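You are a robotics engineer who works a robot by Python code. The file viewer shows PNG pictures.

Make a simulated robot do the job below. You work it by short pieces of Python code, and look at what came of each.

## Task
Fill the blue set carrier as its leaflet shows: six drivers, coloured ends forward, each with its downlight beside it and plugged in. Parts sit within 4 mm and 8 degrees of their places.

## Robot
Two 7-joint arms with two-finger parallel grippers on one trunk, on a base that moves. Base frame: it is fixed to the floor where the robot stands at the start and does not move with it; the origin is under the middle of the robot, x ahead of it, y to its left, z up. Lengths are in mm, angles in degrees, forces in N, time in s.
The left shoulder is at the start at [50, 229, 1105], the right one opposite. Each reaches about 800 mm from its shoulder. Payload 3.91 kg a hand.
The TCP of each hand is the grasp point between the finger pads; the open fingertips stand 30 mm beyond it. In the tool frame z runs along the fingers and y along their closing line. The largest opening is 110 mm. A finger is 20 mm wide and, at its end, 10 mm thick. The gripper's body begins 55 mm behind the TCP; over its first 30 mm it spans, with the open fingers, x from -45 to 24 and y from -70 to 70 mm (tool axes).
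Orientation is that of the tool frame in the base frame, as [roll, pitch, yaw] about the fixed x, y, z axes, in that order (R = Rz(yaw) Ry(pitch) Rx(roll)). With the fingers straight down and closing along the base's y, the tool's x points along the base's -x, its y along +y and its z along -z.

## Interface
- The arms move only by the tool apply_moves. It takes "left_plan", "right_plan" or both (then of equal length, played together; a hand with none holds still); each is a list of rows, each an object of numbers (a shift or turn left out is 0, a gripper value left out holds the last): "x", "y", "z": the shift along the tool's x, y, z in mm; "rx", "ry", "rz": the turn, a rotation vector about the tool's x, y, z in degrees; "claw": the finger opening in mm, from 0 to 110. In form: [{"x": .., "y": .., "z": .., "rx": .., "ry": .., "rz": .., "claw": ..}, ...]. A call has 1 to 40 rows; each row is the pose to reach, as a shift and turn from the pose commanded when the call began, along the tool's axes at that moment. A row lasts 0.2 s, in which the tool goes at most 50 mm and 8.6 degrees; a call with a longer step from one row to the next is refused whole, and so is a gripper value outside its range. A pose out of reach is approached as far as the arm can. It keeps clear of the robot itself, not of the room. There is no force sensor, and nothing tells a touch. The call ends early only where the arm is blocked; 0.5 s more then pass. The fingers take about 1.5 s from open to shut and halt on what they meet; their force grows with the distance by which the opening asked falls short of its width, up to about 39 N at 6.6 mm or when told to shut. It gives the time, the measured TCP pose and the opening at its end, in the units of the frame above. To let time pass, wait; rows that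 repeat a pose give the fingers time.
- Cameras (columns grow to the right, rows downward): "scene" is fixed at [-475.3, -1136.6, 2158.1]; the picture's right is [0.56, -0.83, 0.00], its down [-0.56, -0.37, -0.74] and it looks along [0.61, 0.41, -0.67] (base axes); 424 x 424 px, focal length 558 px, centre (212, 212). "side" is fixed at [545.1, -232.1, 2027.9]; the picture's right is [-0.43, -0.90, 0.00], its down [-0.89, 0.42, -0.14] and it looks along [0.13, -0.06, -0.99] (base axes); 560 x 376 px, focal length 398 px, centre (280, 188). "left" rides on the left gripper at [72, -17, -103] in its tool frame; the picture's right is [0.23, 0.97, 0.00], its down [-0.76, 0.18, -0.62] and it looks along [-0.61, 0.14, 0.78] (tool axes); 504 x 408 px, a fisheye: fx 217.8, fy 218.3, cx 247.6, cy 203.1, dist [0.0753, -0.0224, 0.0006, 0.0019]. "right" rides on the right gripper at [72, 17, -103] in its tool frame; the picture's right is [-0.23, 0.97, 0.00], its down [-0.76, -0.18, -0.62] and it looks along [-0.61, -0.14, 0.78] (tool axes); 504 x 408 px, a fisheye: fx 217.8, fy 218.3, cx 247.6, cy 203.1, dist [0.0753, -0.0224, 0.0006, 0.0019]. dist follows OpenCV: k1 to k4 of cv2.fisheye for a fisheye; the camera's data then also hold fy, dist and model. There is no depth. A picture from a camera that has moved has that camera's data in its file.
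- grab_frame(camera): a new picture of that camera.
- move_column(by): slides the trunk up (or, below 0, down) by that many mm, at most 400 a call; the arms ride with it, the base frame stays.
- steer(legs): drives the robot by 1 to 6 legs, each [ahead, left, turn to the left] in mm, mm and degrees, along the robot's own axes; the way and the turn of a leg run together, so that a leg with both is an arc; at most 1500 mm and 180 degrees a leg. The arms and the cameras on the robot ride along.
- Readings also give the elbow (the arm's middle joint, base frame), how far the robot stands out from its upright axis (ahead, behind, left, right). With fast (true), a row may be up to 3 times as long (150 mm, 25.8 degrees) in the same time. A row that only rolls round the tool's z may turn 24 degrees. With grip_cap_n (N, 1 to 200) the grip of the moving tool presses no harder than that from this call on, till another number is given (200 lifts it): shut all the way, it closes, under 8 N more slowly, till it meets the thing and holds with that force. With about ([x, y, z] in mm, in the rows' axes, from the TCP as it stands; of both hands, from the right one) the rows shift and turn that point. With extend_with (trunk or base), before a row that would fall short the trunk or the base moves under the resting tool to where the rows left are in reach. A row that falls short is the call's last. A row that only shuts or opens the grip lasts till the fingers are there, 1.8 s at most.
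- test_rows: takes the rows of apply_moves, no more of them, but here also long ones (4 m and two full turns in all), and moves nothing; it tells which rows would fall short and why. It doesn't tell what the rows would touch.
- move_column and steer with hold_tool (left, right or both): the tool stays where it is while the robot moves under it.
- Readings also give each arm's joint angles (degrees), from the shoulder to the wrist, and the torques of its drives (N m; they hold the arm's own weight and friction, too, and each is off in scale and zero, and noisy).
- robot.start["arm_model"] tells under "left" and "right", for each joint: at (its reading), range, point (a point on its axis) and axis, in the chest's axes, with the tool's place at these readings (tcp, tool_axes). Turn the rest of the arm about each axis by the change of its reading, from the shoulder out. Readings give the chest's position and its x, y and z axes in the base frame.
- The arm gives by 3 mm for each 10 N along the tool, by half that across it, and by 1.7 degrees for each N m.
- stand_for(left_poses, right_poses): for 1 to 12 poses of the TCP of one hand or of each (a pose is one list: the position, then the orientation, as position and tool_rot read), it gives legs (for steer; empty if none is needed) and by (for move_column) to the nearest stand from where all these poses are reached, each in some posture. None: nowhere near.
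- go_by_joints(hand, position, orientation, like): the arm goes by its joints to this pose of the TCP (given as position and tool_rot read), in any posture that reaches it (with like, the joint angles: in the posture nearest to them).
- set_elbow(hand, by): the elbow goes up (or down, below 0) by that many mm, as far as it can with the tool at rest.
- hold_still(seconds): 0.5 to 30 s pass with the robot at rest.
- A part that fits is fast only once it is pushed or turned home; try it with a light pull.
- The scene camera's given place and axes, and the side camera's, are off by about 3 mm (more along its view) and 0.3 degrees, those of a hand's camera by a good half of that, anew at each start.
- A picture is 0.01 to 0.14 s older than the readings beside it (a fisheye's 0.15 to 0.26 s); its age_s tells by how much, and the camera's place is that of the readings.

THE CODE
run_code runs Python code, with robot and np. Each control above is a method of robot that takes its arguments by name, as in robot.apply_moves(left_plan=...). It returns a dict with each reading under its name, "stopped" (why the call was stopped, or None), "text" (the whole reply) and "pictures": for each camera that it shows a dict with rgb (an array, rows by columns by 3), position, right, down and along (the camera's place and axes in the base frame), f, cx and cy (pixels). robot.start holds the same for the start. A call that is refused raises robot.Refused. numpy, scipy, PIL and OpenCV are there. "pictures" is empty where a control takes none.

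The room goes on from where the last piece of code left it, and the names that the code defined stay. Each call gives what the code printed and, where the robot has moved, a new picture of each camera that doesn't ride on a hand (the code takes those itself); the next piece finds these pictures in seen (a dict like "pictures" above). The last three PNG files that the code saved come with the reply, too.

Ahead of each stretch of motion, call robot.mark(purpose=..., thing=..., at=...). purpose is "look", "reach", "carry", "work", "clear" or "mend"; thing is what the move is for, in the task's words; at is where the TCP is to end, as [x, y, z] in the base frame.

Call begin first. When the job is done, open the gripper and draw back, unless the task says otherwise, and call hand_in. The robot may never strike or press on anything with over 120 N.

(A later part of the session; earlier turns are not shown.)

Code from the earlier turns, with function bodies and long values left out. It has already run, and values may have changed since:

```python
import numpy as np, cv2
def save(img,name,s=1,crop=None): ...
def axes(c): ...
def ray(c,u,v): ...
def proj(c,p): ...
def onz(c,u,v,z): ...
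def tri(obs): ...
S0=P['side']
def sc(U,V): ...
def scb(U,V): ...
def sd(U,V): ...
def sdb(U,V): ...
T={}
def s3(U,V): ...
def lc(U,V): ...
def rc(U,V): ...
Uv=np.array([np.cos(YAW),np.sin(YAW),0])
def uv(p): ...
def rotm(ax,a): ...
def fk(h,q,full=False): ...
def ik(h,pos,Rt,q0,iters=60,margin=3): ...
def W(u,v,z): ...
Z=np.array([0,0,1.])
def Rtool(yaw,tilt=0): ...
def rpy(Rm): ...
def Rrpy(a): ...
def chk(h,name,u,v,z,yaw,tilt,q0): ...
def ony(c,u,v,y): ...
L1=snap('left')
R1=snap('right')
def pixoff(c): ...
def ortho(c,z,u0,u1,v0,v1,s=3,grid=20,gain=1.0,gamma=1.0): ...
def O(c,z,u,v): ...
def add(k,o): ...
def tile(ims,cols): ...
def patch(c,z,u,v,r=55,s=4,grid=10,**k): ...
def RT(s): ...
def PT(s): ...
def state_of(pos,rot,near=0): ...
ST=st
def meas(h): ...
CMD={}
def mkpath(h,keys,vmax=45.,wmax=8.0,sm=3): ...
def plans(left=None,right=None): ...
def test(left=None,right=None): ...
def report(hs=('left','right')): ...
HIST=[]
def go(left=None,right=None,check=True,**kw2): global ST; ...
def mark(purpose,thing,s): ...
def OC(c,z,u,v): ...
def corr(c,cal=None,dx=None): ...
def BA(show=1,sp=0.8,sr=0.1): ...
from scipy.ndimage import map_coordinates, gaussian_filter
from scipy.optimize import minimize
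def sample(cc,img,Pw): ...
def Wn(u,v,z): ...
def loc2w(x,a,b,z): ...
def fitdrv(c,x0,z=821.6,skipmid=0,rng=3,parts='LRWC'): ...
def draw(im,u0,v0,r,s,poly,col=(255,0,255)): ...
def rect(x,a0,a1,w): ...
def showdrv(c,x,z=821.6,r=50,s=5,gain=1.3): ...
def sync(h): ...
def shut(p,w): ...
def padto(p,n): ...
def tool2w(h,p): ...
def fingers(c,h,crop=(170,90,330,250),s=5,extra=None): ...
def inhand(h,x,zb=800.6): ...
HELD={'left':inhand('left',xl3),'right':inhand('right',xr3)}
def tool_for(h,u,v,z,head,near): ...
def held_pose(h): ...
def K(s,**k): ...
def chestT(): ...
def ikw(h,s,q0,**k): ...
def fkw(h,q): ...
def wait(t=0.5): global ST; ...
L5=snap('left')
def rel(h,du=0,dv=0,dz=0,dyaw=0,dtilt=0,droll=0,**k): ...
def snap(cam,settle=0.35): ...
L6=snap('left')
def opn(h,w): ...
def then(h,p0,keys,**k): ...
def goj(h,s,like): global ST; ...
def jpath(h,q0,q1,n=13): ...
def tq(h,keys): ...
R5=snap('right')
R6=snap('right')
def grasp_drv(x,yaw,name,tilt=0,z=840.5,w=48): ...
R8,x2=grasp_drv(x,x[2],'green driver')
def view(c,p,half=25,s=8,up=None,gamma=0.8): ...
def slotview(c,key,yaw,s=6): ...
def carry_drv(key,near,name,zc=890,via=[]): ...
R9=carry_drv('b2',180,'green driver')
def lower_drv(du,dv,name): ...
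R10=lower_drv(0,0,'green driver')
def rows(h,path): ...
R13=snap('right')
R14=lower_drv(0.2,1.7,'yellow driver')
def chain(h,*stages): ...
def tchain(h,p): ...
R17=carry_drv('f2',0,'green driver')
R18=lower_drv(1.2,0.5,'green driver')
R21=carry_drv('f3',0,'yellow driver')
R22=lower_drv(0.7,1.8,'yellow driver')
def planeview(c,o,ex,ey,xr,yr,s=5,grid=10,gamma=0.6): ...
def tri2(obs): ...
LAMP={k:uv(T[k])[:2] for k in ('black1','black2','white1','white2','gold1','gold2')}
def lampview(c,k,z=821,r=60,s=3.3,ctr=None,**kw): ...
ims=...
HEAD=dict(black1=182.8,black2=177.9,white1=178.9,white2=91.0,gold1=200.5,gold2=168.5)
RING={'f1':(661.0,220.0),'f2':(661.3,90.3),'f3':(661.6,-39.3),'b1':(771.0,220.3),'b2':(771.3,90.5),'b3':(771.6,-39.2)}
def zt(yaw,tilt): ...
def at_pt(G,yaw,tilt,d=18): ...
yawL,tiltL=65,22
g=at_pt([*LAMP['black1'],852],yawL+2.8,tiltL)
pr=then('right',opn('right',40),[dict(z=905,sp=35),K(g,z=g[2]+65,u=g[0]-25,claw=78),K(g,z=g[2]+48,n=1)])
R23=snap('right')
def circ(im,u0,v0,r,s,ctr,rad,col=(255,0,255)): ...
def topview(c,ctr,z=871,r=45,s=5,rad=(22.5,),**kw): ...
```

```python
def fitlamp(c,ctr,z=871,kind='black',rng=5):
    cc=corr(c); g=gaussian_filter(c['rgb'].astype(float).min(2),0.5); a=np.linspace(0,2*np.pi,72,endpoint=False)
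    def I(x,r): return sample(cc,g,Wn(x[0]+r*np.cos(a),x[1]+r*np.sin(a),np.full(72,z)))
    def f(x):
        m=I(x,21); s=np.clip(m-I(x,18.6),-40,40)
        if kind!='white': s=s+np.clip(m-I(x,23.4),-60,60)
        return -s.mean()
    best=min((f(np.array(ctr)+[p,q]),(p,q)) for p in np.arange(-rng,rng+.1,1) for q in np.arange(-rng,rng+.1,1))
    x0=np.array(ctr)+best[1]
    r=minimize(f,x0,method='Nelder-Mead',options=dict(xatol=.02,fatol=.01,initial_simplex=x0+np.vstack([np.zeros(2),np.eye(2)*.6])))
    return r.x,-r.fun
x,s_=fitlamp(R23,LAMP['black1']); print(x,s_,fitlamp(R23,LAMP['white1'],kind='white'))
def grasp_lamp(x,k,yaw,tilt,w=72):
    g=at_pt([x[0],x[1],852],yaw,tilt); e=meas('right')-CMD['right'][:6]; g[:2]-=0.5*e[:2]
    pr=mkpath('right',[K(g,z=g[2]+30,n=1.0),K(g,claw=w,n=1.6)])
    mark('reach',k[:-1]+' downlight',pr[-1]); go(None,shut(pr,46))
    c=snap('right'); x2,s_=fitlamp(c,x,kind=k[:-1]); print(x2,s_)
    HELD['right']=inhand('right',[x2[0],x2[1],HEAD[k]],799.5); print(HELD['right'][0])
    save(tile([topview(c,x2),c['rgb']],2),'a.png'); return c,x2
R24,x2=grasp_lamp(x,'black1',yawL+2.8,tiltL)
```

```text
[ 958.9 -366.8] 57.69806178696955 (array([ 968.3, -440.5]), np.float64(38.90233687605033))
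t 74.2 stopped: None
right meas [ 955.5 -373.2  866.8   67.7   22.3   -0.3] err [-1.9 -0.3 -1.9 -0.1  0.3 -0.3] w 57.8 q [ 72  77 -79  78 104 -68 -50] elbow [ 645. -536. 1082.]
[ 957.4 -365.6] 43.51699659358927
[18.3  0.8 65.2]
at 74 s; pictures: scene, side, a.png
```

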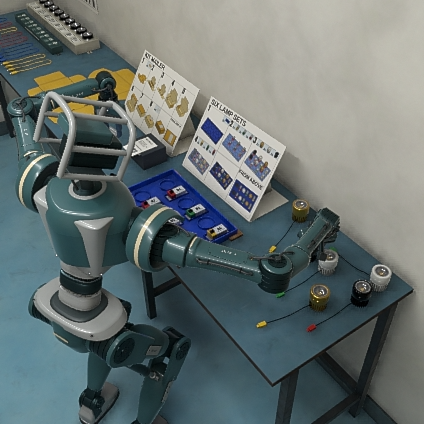

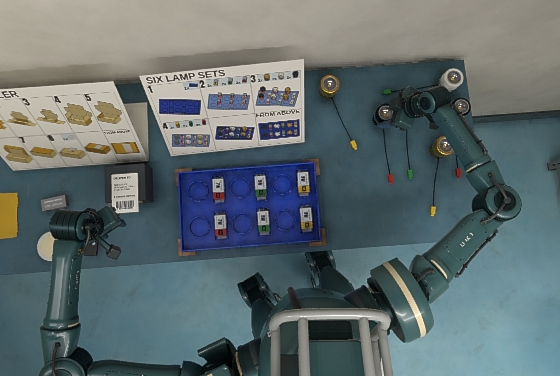

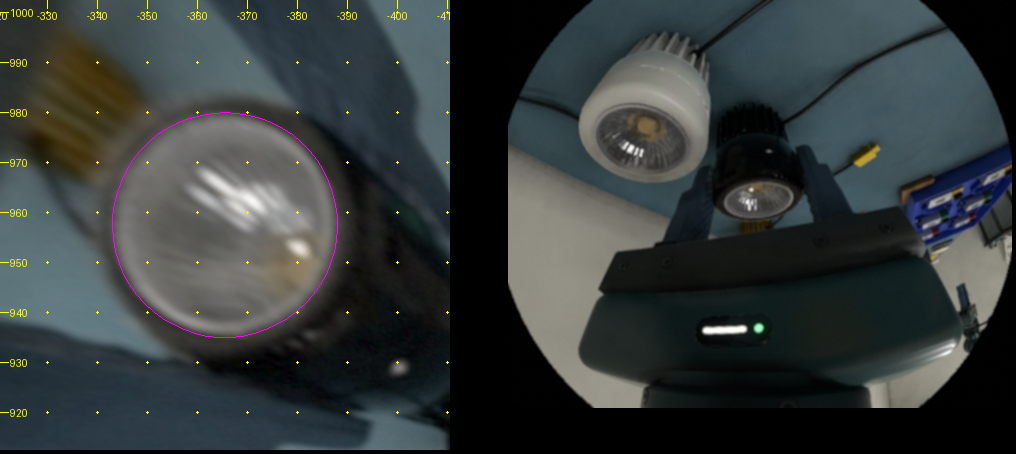

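```python
pr=mkpath('right',[dict(z=900,sp=30),dict(u=880,v=-360,z=1020,sp=35),dict(u=830,v=-320,z=1070,yaw=66,sp=35)],sm=4)
mark('carry','black downlight',pr[-1]); go(None,pr)
R25=snap('right',0.8); C25=snap('scene',0); S25=snap('side',0); print(held_pose('right'))
save(tile([R25['rgb'],cv2.resize(C25['rgb'][140:290,200:350],None,fx=4,fy=4,interpolation=cv2.INTER_CUBIC),cv2.resize(S25['rgb'][80:230,300:450],None,fx=4,fy=4,interpolation=cv2.INTER_CUBIC)],3),'a.png')
```

```text
t 76.9 stopped: None
right meas [ 828.6 -322.2 1069.6   66.3   22.2    0.1] err [-1.4 -2.2 -0.4  0.3  0.2  0.1] w 57.8 q [ 88  88 -61 110 108 -94 -18] elbow [ 601. -568. 1113.]
[ 831.  -314.9 1002.3 -178.8    0.3    0.2]
at 78 s; pictures: scene, side, a.png
```

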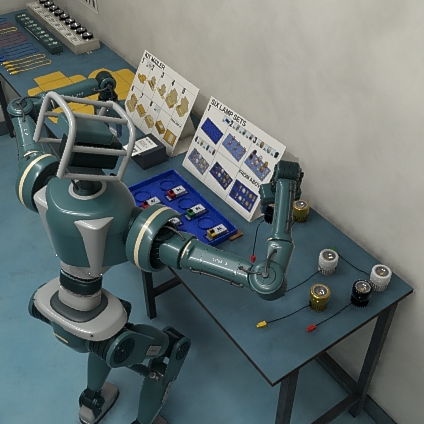

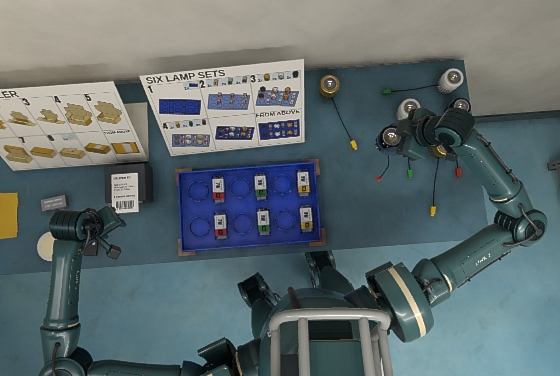

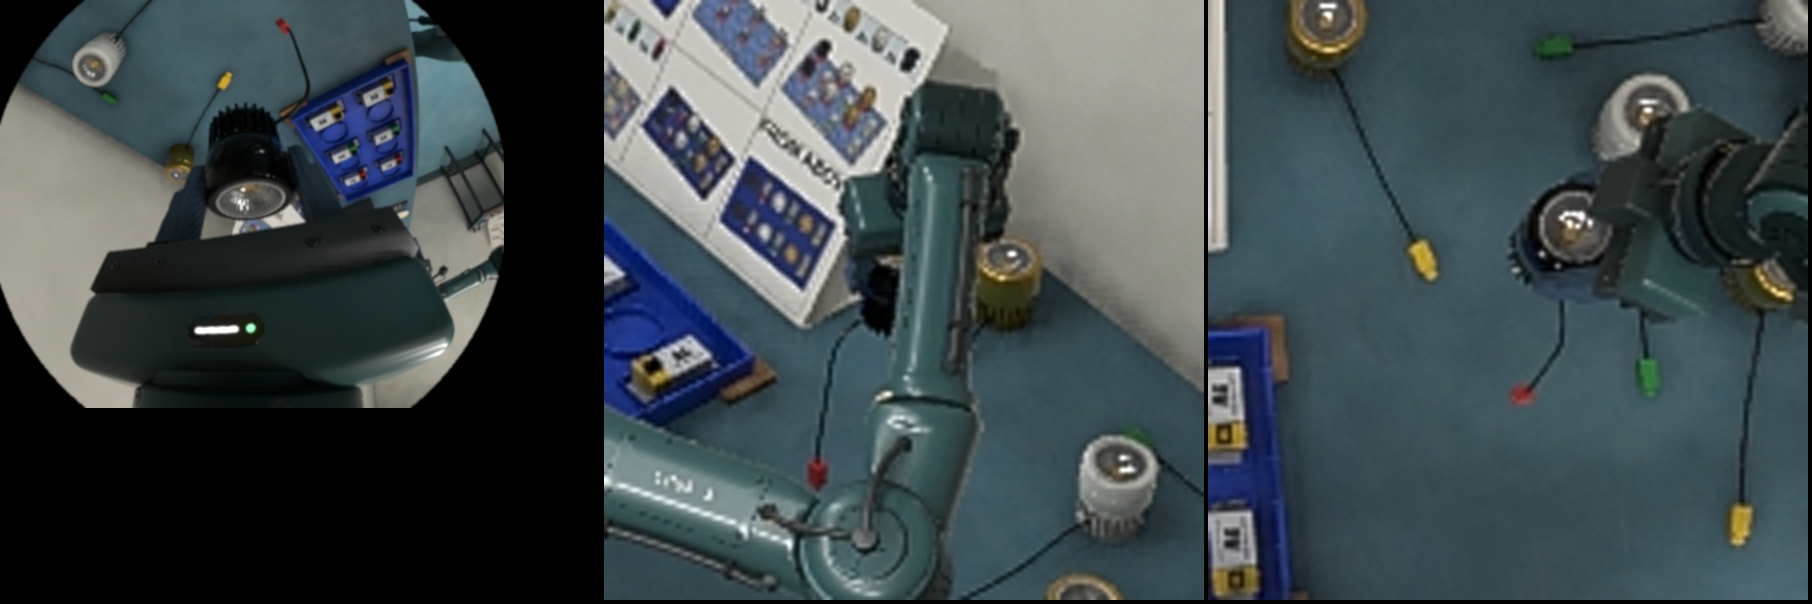

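```python
hp=held_pose('right'); hd=rotm(Z,np.radians(hp[3]))@Uv
o=W(*hp[:3])
save(tile([planeview(c,o,hd,Z,(-40,130),(-170,80),s=3,grid=20,gamma=.8) for c in (R25,C25,S25)],3),'a.png')
def cblob(c,col,near=None,rad=25):
    im=c['rgb'].astype(float); r,g,b=im[...,0],im[...,1],im[...,2]
    m={'red':(r>1.7*g)&(r>1.7*b)&(r>60),'green':(g>1.35*r)&(g>1.25*b)&(g>50),'yellow':(r>1.7*b)&(g>1.45*b)&(r>90)&(g>.65*r)}[col]
    if near is not None:
        yy,xx=np.mgrid[:m.shape[0],:m.shape[1]]; m&=np.hypot(xx-near[0],yy-near[1])<rad
    ys,xs=np.nonzero(m); return xs.mean()-pixoff(c),ys.mean()-pixoff(c)
obs=[(corr(c),*cblob(c,'red',n,10)) for c,n in ((R25,(283,25)),(C25,(253,258)),(S25,(378,179)))]
p,r=tri(obs); print(uv(p),uv(p)-hp[:3],r)
```

```text
[ 759.6 -316.8  878.7] [ -71.4   -1.9 -123.6] [array([ 1.6, -0.3]), array([0.5, 0.1]), array([-0.2, -0.2])]
at 78 s; pictures: a.png
```

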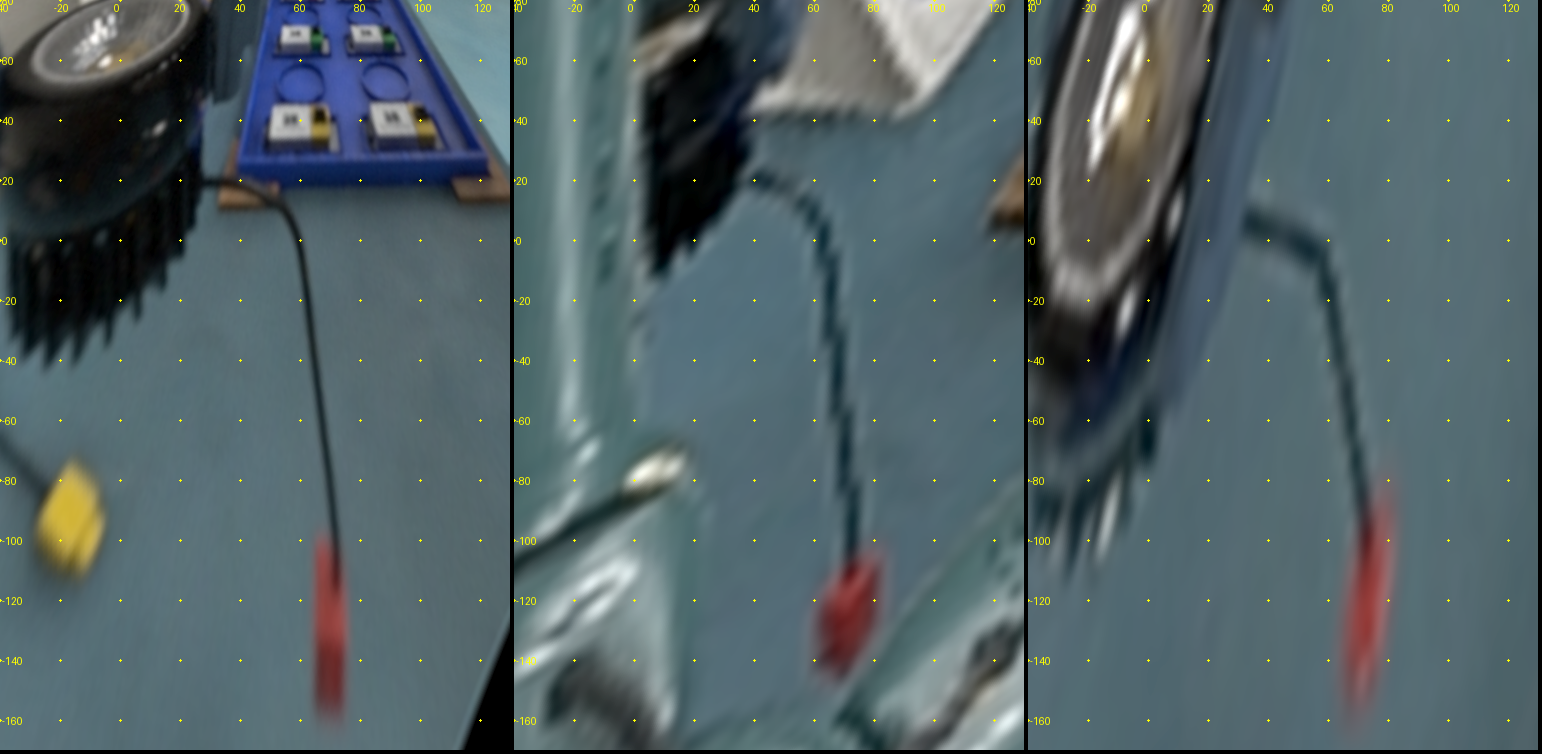

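```python
def TF(u,v,z,near=None): 
    return tool_for('right',u,v,z,180.1,CMD['right'][3] if near is None else near)
def front_keys(key):
    u,v=RING[key]
    return [K(TF(u-45,v,985),sp=42),K(TF(u-46,v,900),sp=28),K(TF(u-4,v,845),sp=25),K(TF(u,v,818),sp=18)]
pr=mkpath('right',front_keys('f1'),sm=5)
mark('carry','black downlight',pr[-1]); go(None,pr)
R26=snap('right',0.5); L26=snap('left',0); print(held_pose('right'))
def ringview(c,key,s=4):
    u,v=RING[key]; im=patch(c,811,u,v,r=60,s=s,gamma=.7); im=circ(im,u,v,60,s,(u,v),31.2); 
    hp=held_pose('right'); a=np.linspace(0,2*np.pi,60); cc=corr(c); o=np.array(cc['position'])
    Q=Wn(hp[0]+26*np.cos(a),hp[1]+26*np.sin(a),np.full(60,hp[2])); Q=o+(Q-o)*((811-o[2])/(Q[:,2]-o[2]))[:,None]
    return draw(im,u,v,60,s,[uv(q)[:2] for q in Q],(0,255,0))
save(tile([ringview(R26,'f1'),R26['rgb'],L26['rgb']],3),'a.png')
```

```text
t 83.3 stopped: None
right meas [657.9 212.5 885.2  65.1  22.3  -0.2] err [-0.8  0.1 -0.1  0.1  0.   0.1] w 57.8 q [ 86  -5 -93  87  69 -72  52] elbow [ 727. -138. 1079.]
[ 660.3  220.   817.9 -179.8    0.1    0. ]
at 83 s; pictures: scene, side, a.png
```

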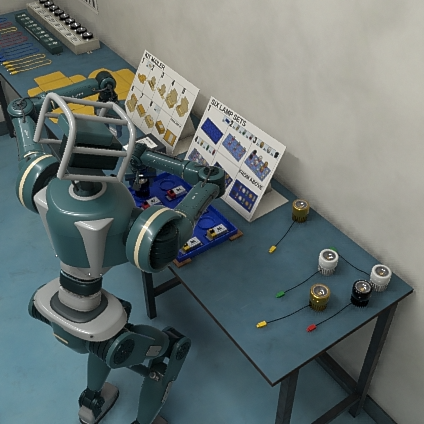

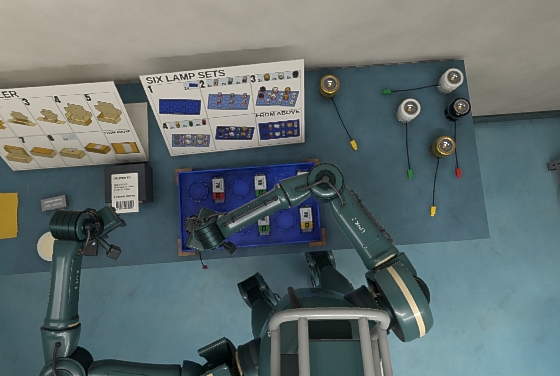

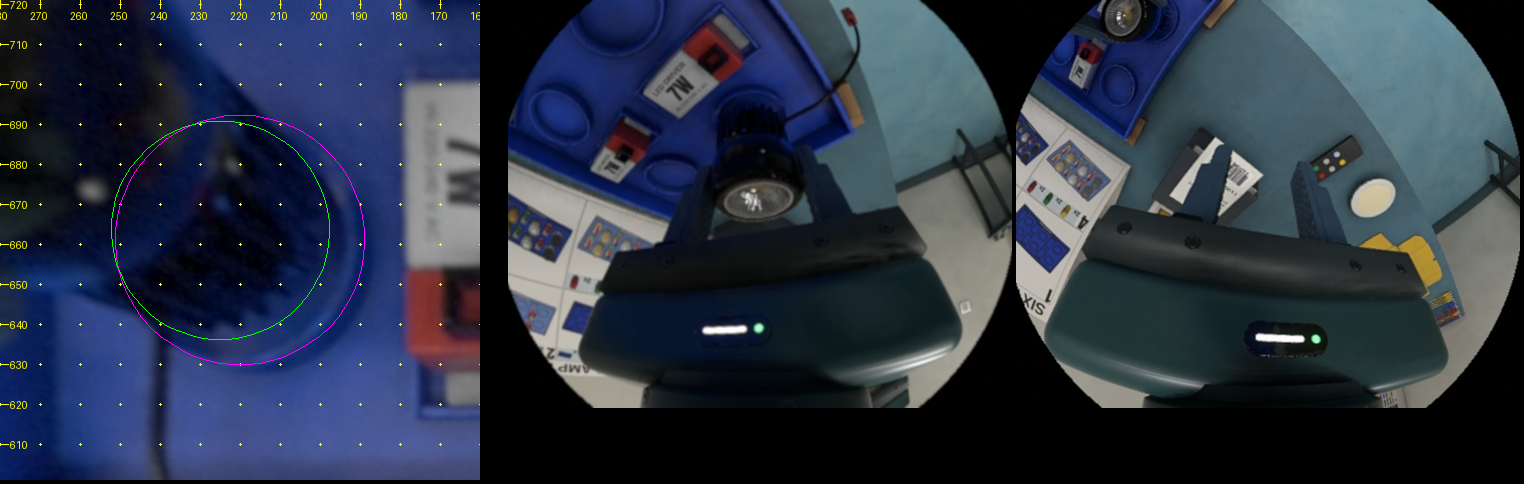

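```python
CM=dict(u0=716.3,v0=90.4,th=0.1,rr=31.2,zr=812.0,sl=42.65,sw=18.6,zs=809.6,dv=65.0,pu=110.,pv=130.)
def carrier_pts(m):
    E=[]
    for i in(-.5,.5):
        for j in(1,0,-1):
            cu,cv=i*m['pu'],j*m['pv']
            for a in np.linspace(0,2*np.pi,60,endpoint=False): E.append((cu+m['rr']*np.cos(a),cv+m['rr']*np.sin(a),m['zr'],np.cos(a),np.sin(a)))
            cv-=m['dv']
            for sg in(1,-1):
                for a in np.linspace(-40,40,24): E.append((cu+a,cv+sg*m['sw'],m['zs'],0,1))
                for b in np.linspace(-16,16,14): E.append((cu+sg*m['sl'],cv+b,m['zs'],1,0))
    return np.array(E)
def cpts(m,E,off,x):
    t=np.radians(m['th']+x[3]); a=E[:,0]+off*E[:,3]; b=E[:,1]+off*E[:,4]
    return Wn(m['u0']+x[0]+a*np.cos(t)-b*np.sin(t),m['v0']+x[1]+a*np.sin(t)+b*np.cos(t),E[:,2]+x[2])
def prep(c):
    if 'lg' not in c:
        im=c['rgb'].astype(float); c['lg']=np.log(gaussian_filter(im[...,2]+im[...,1],0.4)+15)
        c['blue']=cv2.erode(((im[...,2]>1.5*im[...,1]+8)&(im[...,2]>1.6*im[...,0])).astype(np.uint8),np.ones((3,3))).astype(float)
def cscore(c,m,x,E=None,sel=None):
    prep(c); cc=corr(c); E=carrier_pts(m) if E is None else E
    if sel is not None: E=E[sel]
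    I=[sample(cc,c['lg'],cpts(m,E,o,x)) for o in(-2,0,2)]
    return np.clip(2*I[1]-I[0]-I[2],-.6,.6).mean()
def csel(c,m,rmax=170):
    prep(c); cc=corr(c); E=carrier_pts(m); Pw=cpts(m,E,0,np.zeros(4))
    d=np.linalg.norm((Pw-cc['position'])[:,:2],axis=1)
    return (sample(cc,c['blue'],Pw)>.9)&(d<rmax)
def register(c,m=None,free=(0,1),rng=4,rmax=170):
    m=m or CM; E=carrier_pts(m); sel=csel(c,m,rmax); E=E[sel]
    best=max((cscore(c,m,[a,b,0,0],E),(a,b)) for a in np.arange(-rng,rng+.1,1) for b in np.arange(-rng,rng+.1,1))
    x=np.array([*best[1],0,0.]); fr=list(free)
    def f(y):
        z=x.copy(); z[fr]=y; return -cscore(c,m,z,E)
    r=minimize(f,x[fr],method='Nelder-Mead',options=dict(xatol=.02,fatol=1e-4,initial_simplex=x[fr]+np.vstack([np.zeros(len(fr)),np.eye(len(fr))*.5])))
    x[fr]=r.x; return x,-r.fun,int(sel.sum())
pics=dict(L5=L5,L6=L6,R5=R5,R6=R6,R9=R9,R10=R10,R13=R13,R14=R14,R17=R17,R18=R18,R21=R21,R22=R22,R26=R26)
XS={}
for it in range(2):
    for k,c in pics.items(): XS[k]=register(c,free=(0,1,2,3))
    sels={k:csel(c,CM) for k,c in pics.items()}
    ks=['rr','zr','sl','sw','dv']
    def f(y):
        m=dict(CM); m.update(zip(ks,y)); E=carrier_pts(m)
        return -sum(cscore(c,m,XS[k][0],E,sels[k]) for k,c in pics.items())
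    y0=np.array([CM[k] for k in ks]); r=minimize(f,y0,method='Nelder-Mead',options=dict(xatol=.05,fatol=1e-3,initial_simplex=y0+np.vstack([np.zeros(5),np.eye(5)*.5])))
    CM.update(zip(ks,r.x)); print({k:round(float(v),2) for k,v in CM.items()})
for k in pics: print(k,XS[k][0],'%.2f'%XS[k][1],XS[k][2])
```

```text
{'u0': 716.3, 'v0': 90.4, 'th': 0.1, 'rr': 30.69, 'zr': 811.95, 'sl': 42.83, 'sw': 19.14, 'zs': 809.6, 'dv': 64.59, 'pu': 110.0, 'pv': 130.0}
{'u0': 716.3, 'v0': 90.4, 'th': 0.1, 'rr': 30.62, 'zr': 811.83, 'sl': 42.85, 'sw': 19.24, 'zs': 809.6, 'dv': 64.36, 'pu': 110.0, 'pv': 130.0}
L5 [ 1.8 -1.1 -0.1  0.1] 0.37 477
L6 [ 0.5 -0.1 -1.8 -0. ] 0.39 451
R5 [-1.  -0.6 -0.2  0.2] 0.36 410
R6 [ 0.3 -0.2 -2.6  0.3] 0.35 408
R9 [-0.2  0.8  1.1  0.2] 0.42 243
R10 [ 0.3 -1.2 -0.9  0.1] 0.46 200
R13 [-0.8  2.9  2.7  0.2] 0.36 342
R14 [-1.6  1.1  1.2  0.3] 0.36 352
R17 [-0.6  2.5 -3.   0.2] 0.32 242
R18 [-1.7  0.8 -1.6  0. ] 0.35 253
R21 [-2.9  1.3  1.4  0.6] 0.39 142
R22 [-0.7  1.2  0.8  0.2] 0.39 163
R26 [-0.1  2.1  0.9  0.3] 0.27 187
at 83 s; pictures: none, as the robot has not moved
```

```python
def ringpos(key,x=(0,0,0,0)):
    a=(-55 if key[0]=='f' else 55); b=130*(2-int(key[1])); t=np.radians(0.2)
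    return np.array([CM['u0']+x[0]+a*np.cos(t)-b*np.sin(t),CM['v0']+x[1]+a*np.sin(t)+b*np.cos(t)])
CM['th']=0.2
def ringview(c,key,x,s=4):
    u,v=ringpos(key,x); zr=CM['zr']+x[2]; im=patch(c,zr,u,v,r=55,s=s,gamma=.6,gain=1.5); im=circ(im,u,v,55,s,(u,v),30.6)
    hp=held_pose('right'); a=np.linspace(0,2*np.pi,60); cc=corr(c); o=np.array(cc['position'])
    Q=Wn(hp[0]+25*np.cos(a),hp[1]+25*np.sin(a),np.full(60,hp[2])); Q=o+(Q-o)*((zr-o[2])/(Q[:,2]-o[2]))[:,None]
    return draw(im,u,v,55,s,[uv(q)[:2] for q in Q],(0,255,0))
def lower_lamp(c,key,name,extra=(0,0)):
    x,s_,n=register(c); hp=held_pose('right'); d=ringpos(key,x)-hp[:2]+extra; print('reg',x,s_,n,'shift',d)
    assert np.abs(d).max()<6
    im0=ringview(c,key,x); dz=802.0-hp[2]
    pr=mkpath('right',[rel('right',d[0],d[1],-3,n=0.8),rel('right',d[0],d[1],dz,n=1.4)])
    mark('carry',name,pr[-1]); go(None,pr)
    c2=snap('right'); x2=register(c2)[0]; print('after: ring-lamp',ringpos(key,x2)-held_pose('right')[:2],held_pose('right'))
    save(tile([im0,ringview(c2,key,x2),c2['rgb']],3),'a.png'); return c2
R27=lower_lamp(R26,'f1','black downlight')
```

```text
reg [0.1 2.  0.  0. ] 0.2584363718411353 188 shift [0.7 2.2]
t 84.6 stopped: None
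right meas [658.8 213.5 880.4  64.9  23.5   0.4] err [-0.7 -1.2 11.  -0.1  1.2  0.7] w 57.8 q [ 85  -5 -94  87  67 -71  52] elbow [ 729. -135. 1075.]
after: ring-lamp [-0.7  1.3] [662.3 222.  813.3 179.7   1.1  -0.8]
at 85 s; pictures: scene, side, a.png
```

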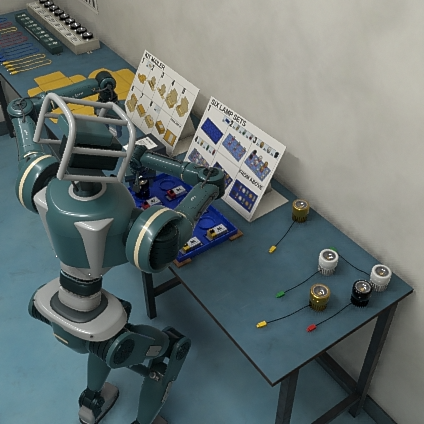

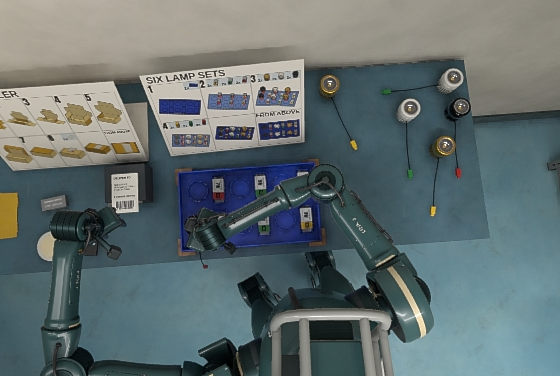

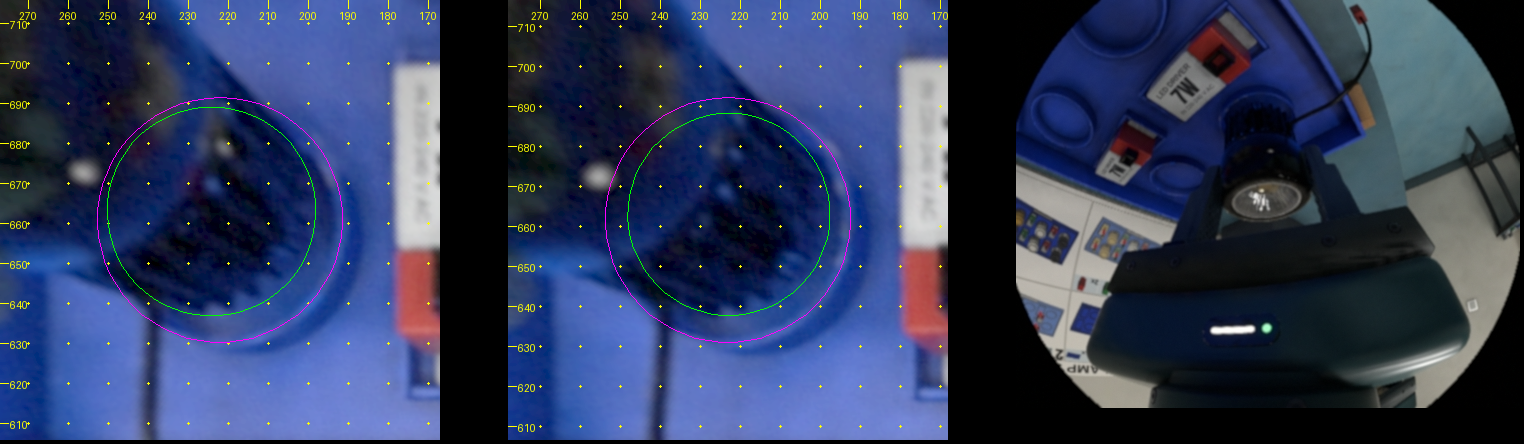

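```python
L27=snap('left',0); xL=register(L27,rmax=330); print(xL, uv(corr(L27)['position']), uv(corr(R27)['position']))
hp=held_pose('right')
for c in (L27,R27):
    for z in (880,884,888):
        print(c['cam'],z,fitlamp(c,hp[:2],z=z))
u,v=ringpos('f1',xL[0])
a=circ(patch(L27,811.8,u,v,r=55,s=6,gamma=.6,gain=1.5),u,v,55,6,(u,v),30.6)
save(tile([a,view(L27,W(u,v,840),half=55,s=6,up=Z,gamma=.5),view(R27,W(u,v,830),half=55,s=6,up=Z,gamma=.45)],3),'a.png')
print(ST['right_joint torques'],HIST[-2]['right_joint torques'])
```

```text
(array([2.8, 3.1, 0. , 0. ]), np.float64(0.2002294435691372), 110) [ 609.1  360.7 1112.5] [596.1 123.4 948.3]
left 880 (array([665. , 224.3]), np.float64(43.0472517959168))
left 884 (array([663.9, 226.4]), np.float64(35.83542266245355))
left 888 (array([662.7, 228.1]), np.float64(27.223726027922762))
right 880 (array([664. , 227.2]), np.float64(39.214828290247254))
right 884 (array([660.8, 222. ]), np.float64(46.31511229889444))
right 888 (array([662.2, 216. ]), np.float64(6.6194416079260465))
[5.58, -0.33, -0.26, -0.64, 0.53, 0.26, 0.11] [13.77, -0.94, 6.59, -0.06, -0.34, 0.21, 0.02]
at 85 s; pictures: a.png
```

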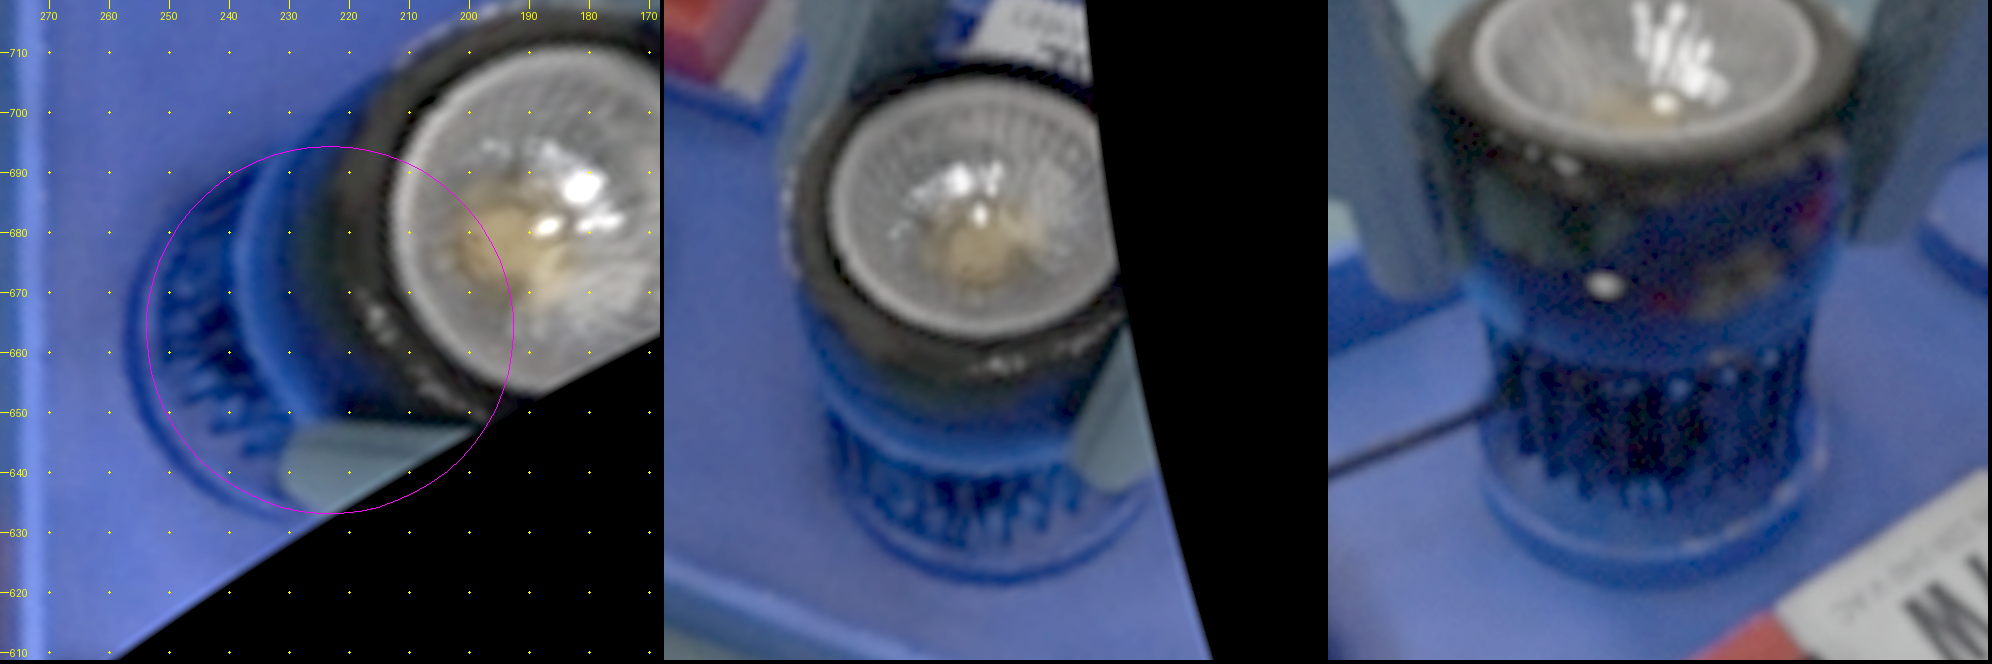

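```python
pr=mkpath('right',[rel('right',0,0,8,n=1),rel('right',-1.1,-2.4,8,n=1),rel('right',-1.1,-2.4,5.5,n=1)],sm=2)
mark('mend','black downlight',pr[-1]); go(None,pr)
print(held_pose('right'),ST['right_joint torques'])
```

```text
t 85.6 stopped: None
right meas [658.8 213.4 880.5  65.   23.4   0.1] err [ 0.5  1.1  5.6 -0.   1.1  0.4] w 57.8 q [ 86  -5 -95  87  67 -71  52] elbow [ 729. -134. 1077.]
[662.  221.9 813.4 179.9   0.8  -0.8] [8.86, -0.38, 2.77, 0.94, 0.79, -0.25, 0.14]
at 86 s; pictures: scene, side
```

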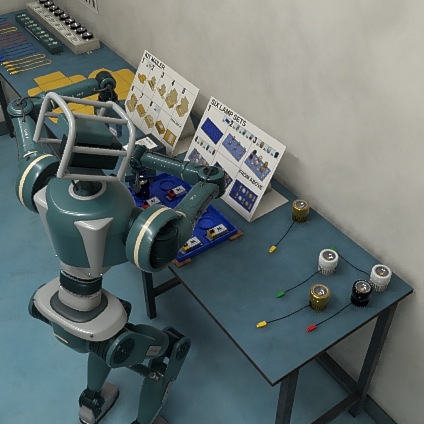

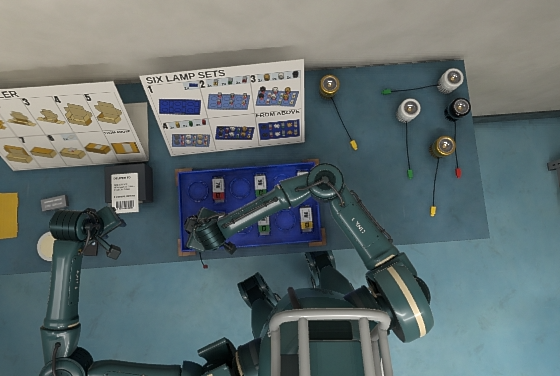

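```python
pr=mkpath('right',[rel('right',0,0,9,n=1)],sm=2)
mark('mend','black downlight',pr[-1]); go(None,pr)
R28=snap('right'); L28=snap('left',0); hp=held_pose('right'); print(hp)
def lamp_offset(cs,key,kind,ztop):
    for c in cs:
        x,s_,n=register(c,rmax=330 if c['cam']=='left' else 170); f,s2=fitlamp(c,held_pose('right')[:2],z=ztop,kind=kind)
        o=uv(corr(c)['position']); print(c['cam'],'reg',x[:2],'%.2f'%s_,n,'top-ring',f-ringpos(key,x),'%.0f'%s2,'per mm z',np.round((o[:2]-f)/(o[2]-ztop),2).tolist())
lamp_offset((R28,L28),'f1','black',hp[2]+70)
```

```text
t 86.3 stopped: None
right meas [657.6 212.7 884.8  65.   22.3  -0.1] err [-0.8  0.4  0.9 -0.   0.   0.2] w 57.8 q [ 86  -5 -94  87  69 -72  52] elbow [ 727. -138. 1080.]
[ 660.   220.1  817.5 -180.     0.2    0.1]
right reg [1.6 2.2] 0.05 195 top-ring [-2.2 -2.1] 43 per mm z [-0.95, -1.45]
left reg [ 1.2 -0.1] 0.23 118 top-ring [-2.3  4.1] 36 per mm z [-0.23, 0.61]
at 86 s; pictures: scene, side
```

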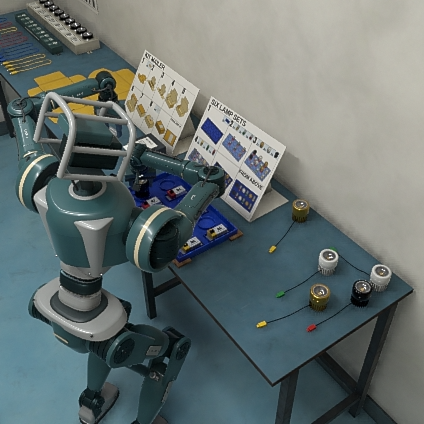

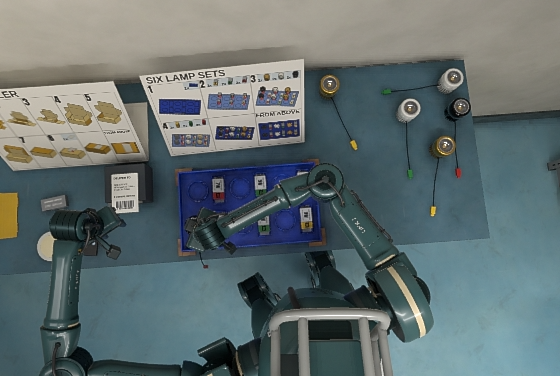

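```python
R28b=snap('right',0.2); L28b=snap('left',0)
lamp_offset((R28b,L28b),'f1','black',hp[2]+70)
for c in (L26,L27,L28,L28b): print(uv(c['position']),np.round(uv(c['along']),4).tolist())
save(tile([R28['rgb'],R28b['rgb'],L28['rgb']],3),'a.png')
```

```text
right reg [5.6 2.5] 0.11 192 top-ring [-6.1 -2.4] 43 per mm z [-0.95, -1.45]
left reg [ 1.2 -0.1] 0.23 117 top-ring [-2.3  4.1] 32 per mm z [-0.23, 0.61]
[ 606.8  360.4 1113. ] [0.4536, 0.426, -0.7828]
[ 606.8  358.5 1114.3] [0.4562, 0.4289, -0.7797]
[ 605.6  359.1 1114.4] [0.4559, 0.424, -0.7826]
[ 605.6  359.1 1114.4] [0.4559, 0.424, -0.7826]
at 86 s; pictures: a.png
```

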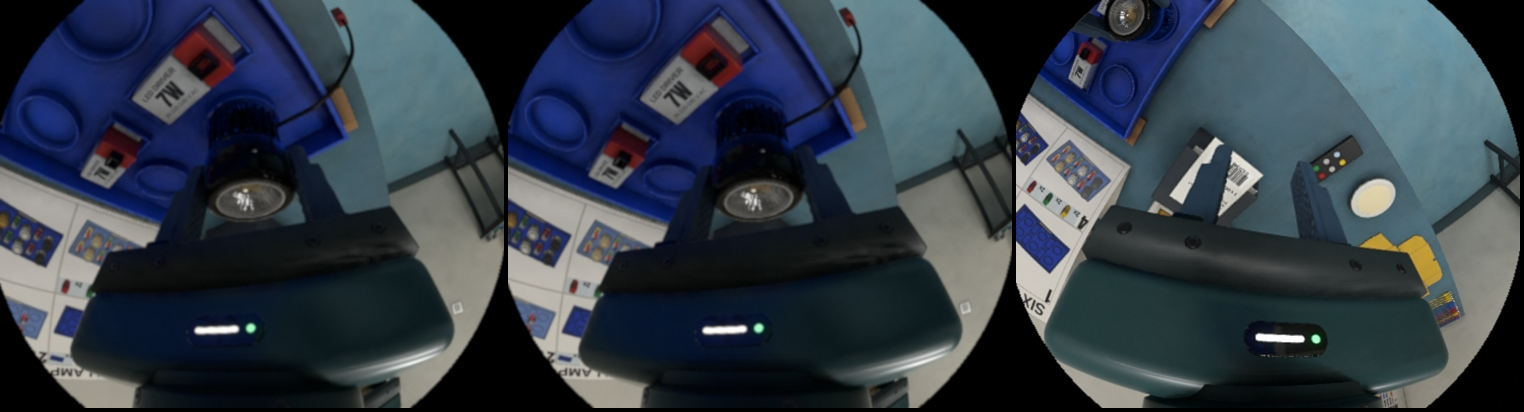

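```python
def wait(t=0.5,rep=False):
    global ST
    ST=robot.hold_still(seconds=t); HIST.append(ST)
    if rep: report()
wait(); R29=snap('right',0); L29=snap('left',0); hp=held_pose('right'); print(hp)
for zt_ in (884,886,888): print(zt_); lamp_offset((R29,L29),'f1','black',zt_)
def sharp(c): return cv2.Laplacian(gaussian_filter(c['rgb'][315:345,185:270].astype(float).mean(2),.5),cv2.CV_64F).std()
print([(k,round(sharp(globals()[k]),1)) for k in ['R0','R1','R2','R3','R5','R6','R9','R10','R13','R14','R23','R24','R25','R26','R27','R28','R29']])
```

```text
[ 660.2  220.2  817.4 -180.     0.2    0.1]
884
right reg [1.4 2.1] 0.21 191 top-ring [1.  2.6] 43 per mm z [-0.94, -1.45]
left reg [1.1 0.2] 0.25 116 top-ring [-0.1  0.3] 41 per mm z [-0.24, 0.62]
886
right reg [1.4 2.1] 0.21 191 top-ring [-0.7 -0. ] 47 per mm z [-0.95, -1.45]
left reg [1.1 0.2] 0.25 116 top-ring [-0.7  1.4] 39 per mm z [-0.23, 0.62]
888
right reg [1.4 2.1] 0.21 191 top-ring [-2.3 -2.7] 34 per mm z [-0.95, -1.46]
left reg [1.1 0.2] 0.25 116 top-ring [-1.2  2.5] 36 per mm z [-0.23, 0.62]
[('R0', np.float64(13.8)), ('R1', np.float64(13.5)), ('R2', np.float64(13.8)), ('R3', np.float64(15.1)), ('R5', np.float64(14.5)), ('R6', np.float64(13.7)), ('R9', np.float64(13.4)), ('R10', np.float64(12.3)), ('R13', np.float64(15.4)), ('R14', np.float64(13.8)), ('R23', np.float64(13.1)), ('R24', np.float64(13.2)), ('R25', np.float64(15.1)), ('R26', np.float64(13.3)), ('R27', np.float64(13.1)), ('R28', np.float64(12.9)), ('R29', np.float64(12.0))]
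at 87 s; pictures: scene, side
```

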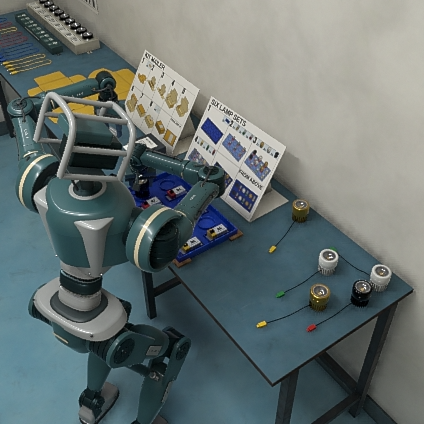

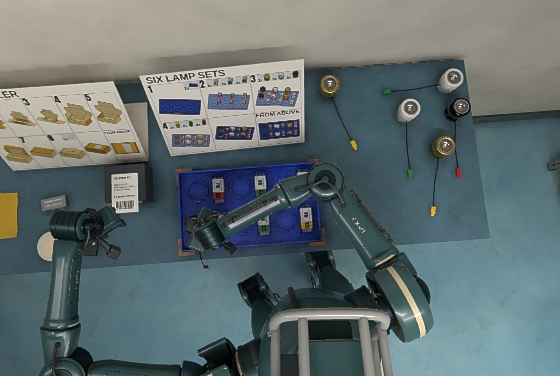

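```python
pr=mkpath('right',[rel('right',0,-1.3,-1,n=1),rel('right',0,-1.3,-8,n=1)],sm=2)
mark('carry','black downlight',pr[-1]); go(None,pr)
print(held_pose('right'),ST['right_joint torques'])
```

```text
t 87.7 stopped: None
right meas [658.5 211.8 875.7  65.   22.3  -0.2] err [ 0.1  0.8 -0.2 -0.   0.   0.1] w 57.8 q [ 85  -5 -94  87  68 -71  52] elbow [ 727. -137. 1076.]
[ 660.8  219.2  808.4 -179.9    0.1    0. ] [13.7, 0.16, 6.47, -0.17, -0.47, -0.03, -0.01]
at 88 s; pictures: scene, side
```

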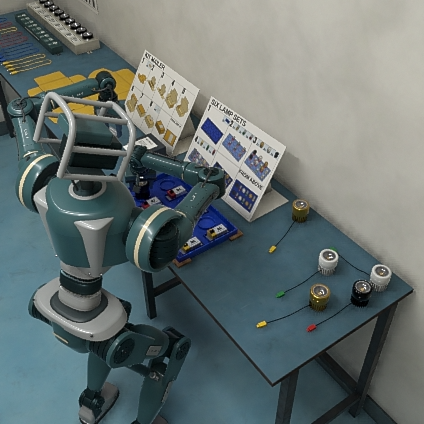

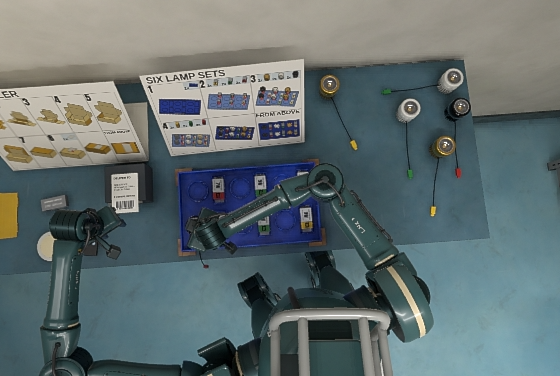

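```python
pr=mkpath('right',[rel('right',0,0,-5.5,n=1)],sm=2)
mark('carry','black downlight',pr[-1]); go(None,pr); print(held_pose('right'),ST['right_joint torques'])
def back_keys(key):
    u,v=RING[key]
    return [K(TF(u-90,v,1000),sp=42),K(TF(u-85,v,975),sp=28),K(TF(u,v,890),sp=25),K(TF(u,v,818),sp=18)]
for yaw,tilt in [(20,20),(30,20),(40,20),(30,15)]:
    g=at_pt([*LAMP['black2'],850],yaw-2.1,tilt); e=at_pt([*RING['b1'],854],yaw,tilt)
    p=chain('right',[dict(z=930),K(g,z=g[2]+70,u=g[0]-30),K(g,z=g[2]+50)],[K(g)],[K(g,z=950,u=g[0]-20),K(g,z=1090,u=g[0]-110),K(e,z=1070,u=e[0]-90)],[K(e,z=950),K(e)])
    print(yaw,tilt,len(p),tchain('right',p))
```

```text
t 88.4 stopped: None
right meas [657.8 211.9 870.3  65.   22.3  -0.3] err [-0.6  1.  -0.1 -0.   0.   0. ] w 57.8 q [ 85  -5 -95  87  68 -71  52] elbow [ 728. -137. 1074.]
[ 660.   219.4  803.  -179.9    0.     0. ] [14.17, -0.62, 5.94, 0.08, -0.47, -0.05, 0.07]
20 20 62 every row is in reach
30 20 62 every row is in reach
40 20 62 every row is in reach
30 15 62 every row is in reach
at 88 s; pictures: scene, side
```

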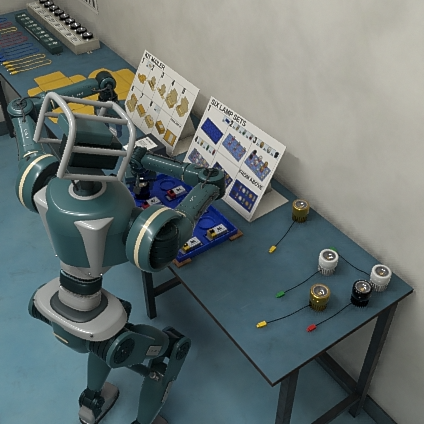

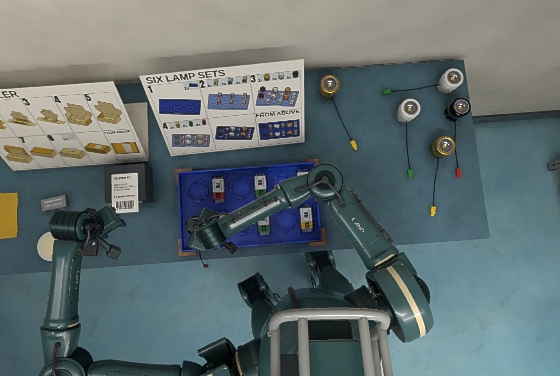

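```python
ZT=868.
def reach_lamp(k,yaw,tilt,zc=940,via=[]):
    g=at_pt([*LAMP[k],850],yaw,tilt); c=CMD['right']; d=g[:2]-c[:2]; d=d/np.linalg.norm(d)
    pr=then('right',opn('right',74),[dict(z=zc,sp=35)]+via+[K(g,z=max(zc,g[2]+65),u=g[0]-20*d[0],v=g[1]-20*d[1],claw=80),K(g,z=g[2]+48,n=1)])
    mark('reach',k[:-1]+' downlight',pr[-1]); go(None,pr)
    c=snap('right'); x,s_=fitlamp(c,LAMP[k],z=ZT,kind=k[:-1]); print(k,x,s_,'expected',LAMP[k])
    save(tile([topview(c,x,z=ZT,s=4),c['rgb']],2),'a.png'); return c,x
def grasp_lamp(x,k,yaw,tilt,w=72):
    g=at_pt([x[0],x[1],850],yaw,tilt); e=meas('right')-CMD['right'][:6]; g[:2]-=0.5*e[:2]
    pr=mkpath('right',[K(g,z=g[2]+30,n=1.0),K(g,claw=w,n=1.6)])
    mark('reach',k[:-1]+' downlight',pr[-1]); go(None,shut(pr,46))
    c=snap('right'); x2,s_=fitlamp(c,x,z=ZT,kind=k[:-1]); print(x2,s_,[round(fitlamp(c,x,z=z,kind=k[:-1])[1]) for z in(864,866,868,870,872)])
    HELD['right']=inhand('right',[x2[0],x2[1],HEAD[k]],798); print(HELD['right'][0])
    save(tile([topview(c,x2,z=ZT,s=4),c['rgb']],2),'a.png'); return c,x2
R30,x=reach_lamp('black2',28,20)
L30=snap('left',0); save(view(L30,W(661,220,840),half=70,s=4,up=Z,gamma=.6),'b.png')
xl_=register(L30,rmax=330)[0]
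for z in (870,872,874): print(z,fitlamp(L30,(661,220),z=z)[0]-ringpos('f1',xl_),fitlamp(L30,(661,220),z=z)[1])
```

```text
t 94.1 stopped: None
right meas [ 952.8 -595.6  913.5   28.2   20.3   -0.1] err [-1.  -0.8 -1.4  0.2  0.3 -0.1] w 79.9 q [ 78  88 -80  59 104 -71 -38] elbow [ 600. -567. 1103.]
black2 [ 961.2 -594.4] 71.58064717213087 expected [ 959.3 -591.8]
870 [ 0.7 -1.8] 59.286703342009545
872 [ 0.1 -0.7] 57.87095325192369
874 [-0.5  0.4] 55.44504053456868
at 94 s; pictures: scene, side, a.png, b.png
```

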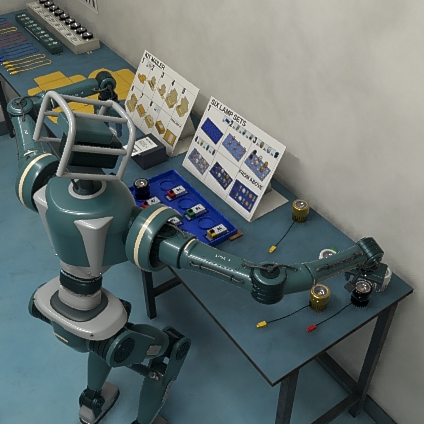

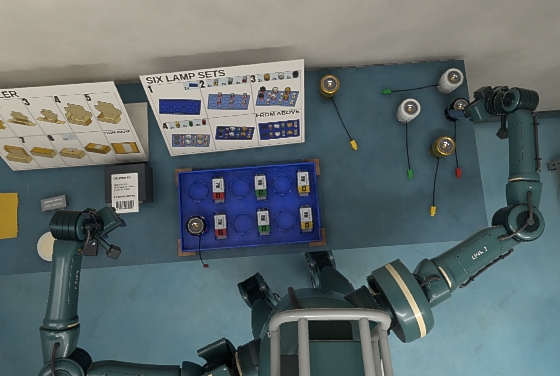

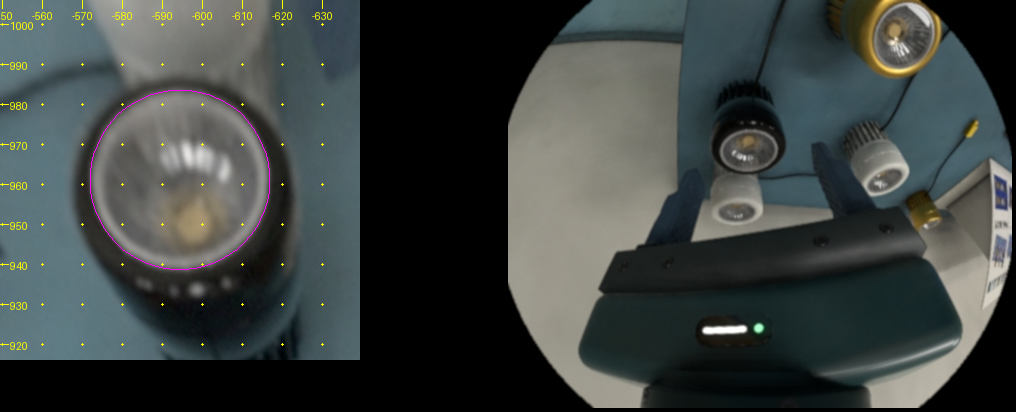

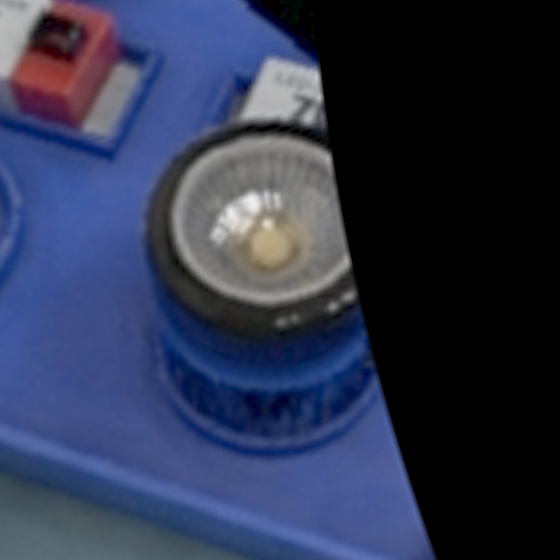

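```python
R31,x2=grasp_lamp(x,'black2',28,20)
assert 55<ST['right_width']<60
u,v=RING['b1']
pr=mkpath('right',[dict(z=950,u=940,sp=30),dict(u=830,z=1065,sp=38),K(TF(u-88,v-25,1022),sp=46),K(TF(u-90,v,985),sp=22)],sm=5)
print(len(pr))
mark('carry','black downlight',pr[-1]); go(None,pr)
R32=snap('right',0.6); S32=snap('side',0); L32=snap('left',0); print(held_pose('right'))
save(tile([R32['rgb'],cv2.resize(S32['rgb'][170:290,150:270],None,fx=3.4,fy=3.4,interpolation=cv2.INTER_CUBIC),L32['rgb']],3),'b.png')
```

```text
t 96.2 stopped: None
right meas [ 955.  -596.8  865.2   28.1   20.3   -0.1] err [-1.2  0.1 -1.7  0.1  0.3 -0.1] w 57.5 q [ 72  86 -84  56 109 -64 -42] elbow [ 609. -562. 1097.]
[ 966.6 -591.2] 46.591670283465334 [3, 31, 47, 54, 45]
[11.3 -0.7 67.5]
31
t 102.9 stopped: None
right meas [ 669.6  215.7 1053.4   30.2   20.2   -0.2] err [-0.   1.4  1.2 -0.1 -0.1 -0.1] w 57.5 q [105 -13 -82  74  83 -94  78] elbow [ 694. -106. 1184.]
[ 680.8  221.7  986.2 -180.    -0.1   -0. ]
at 103 s; pictures: scene, side, a.png, b.png
```

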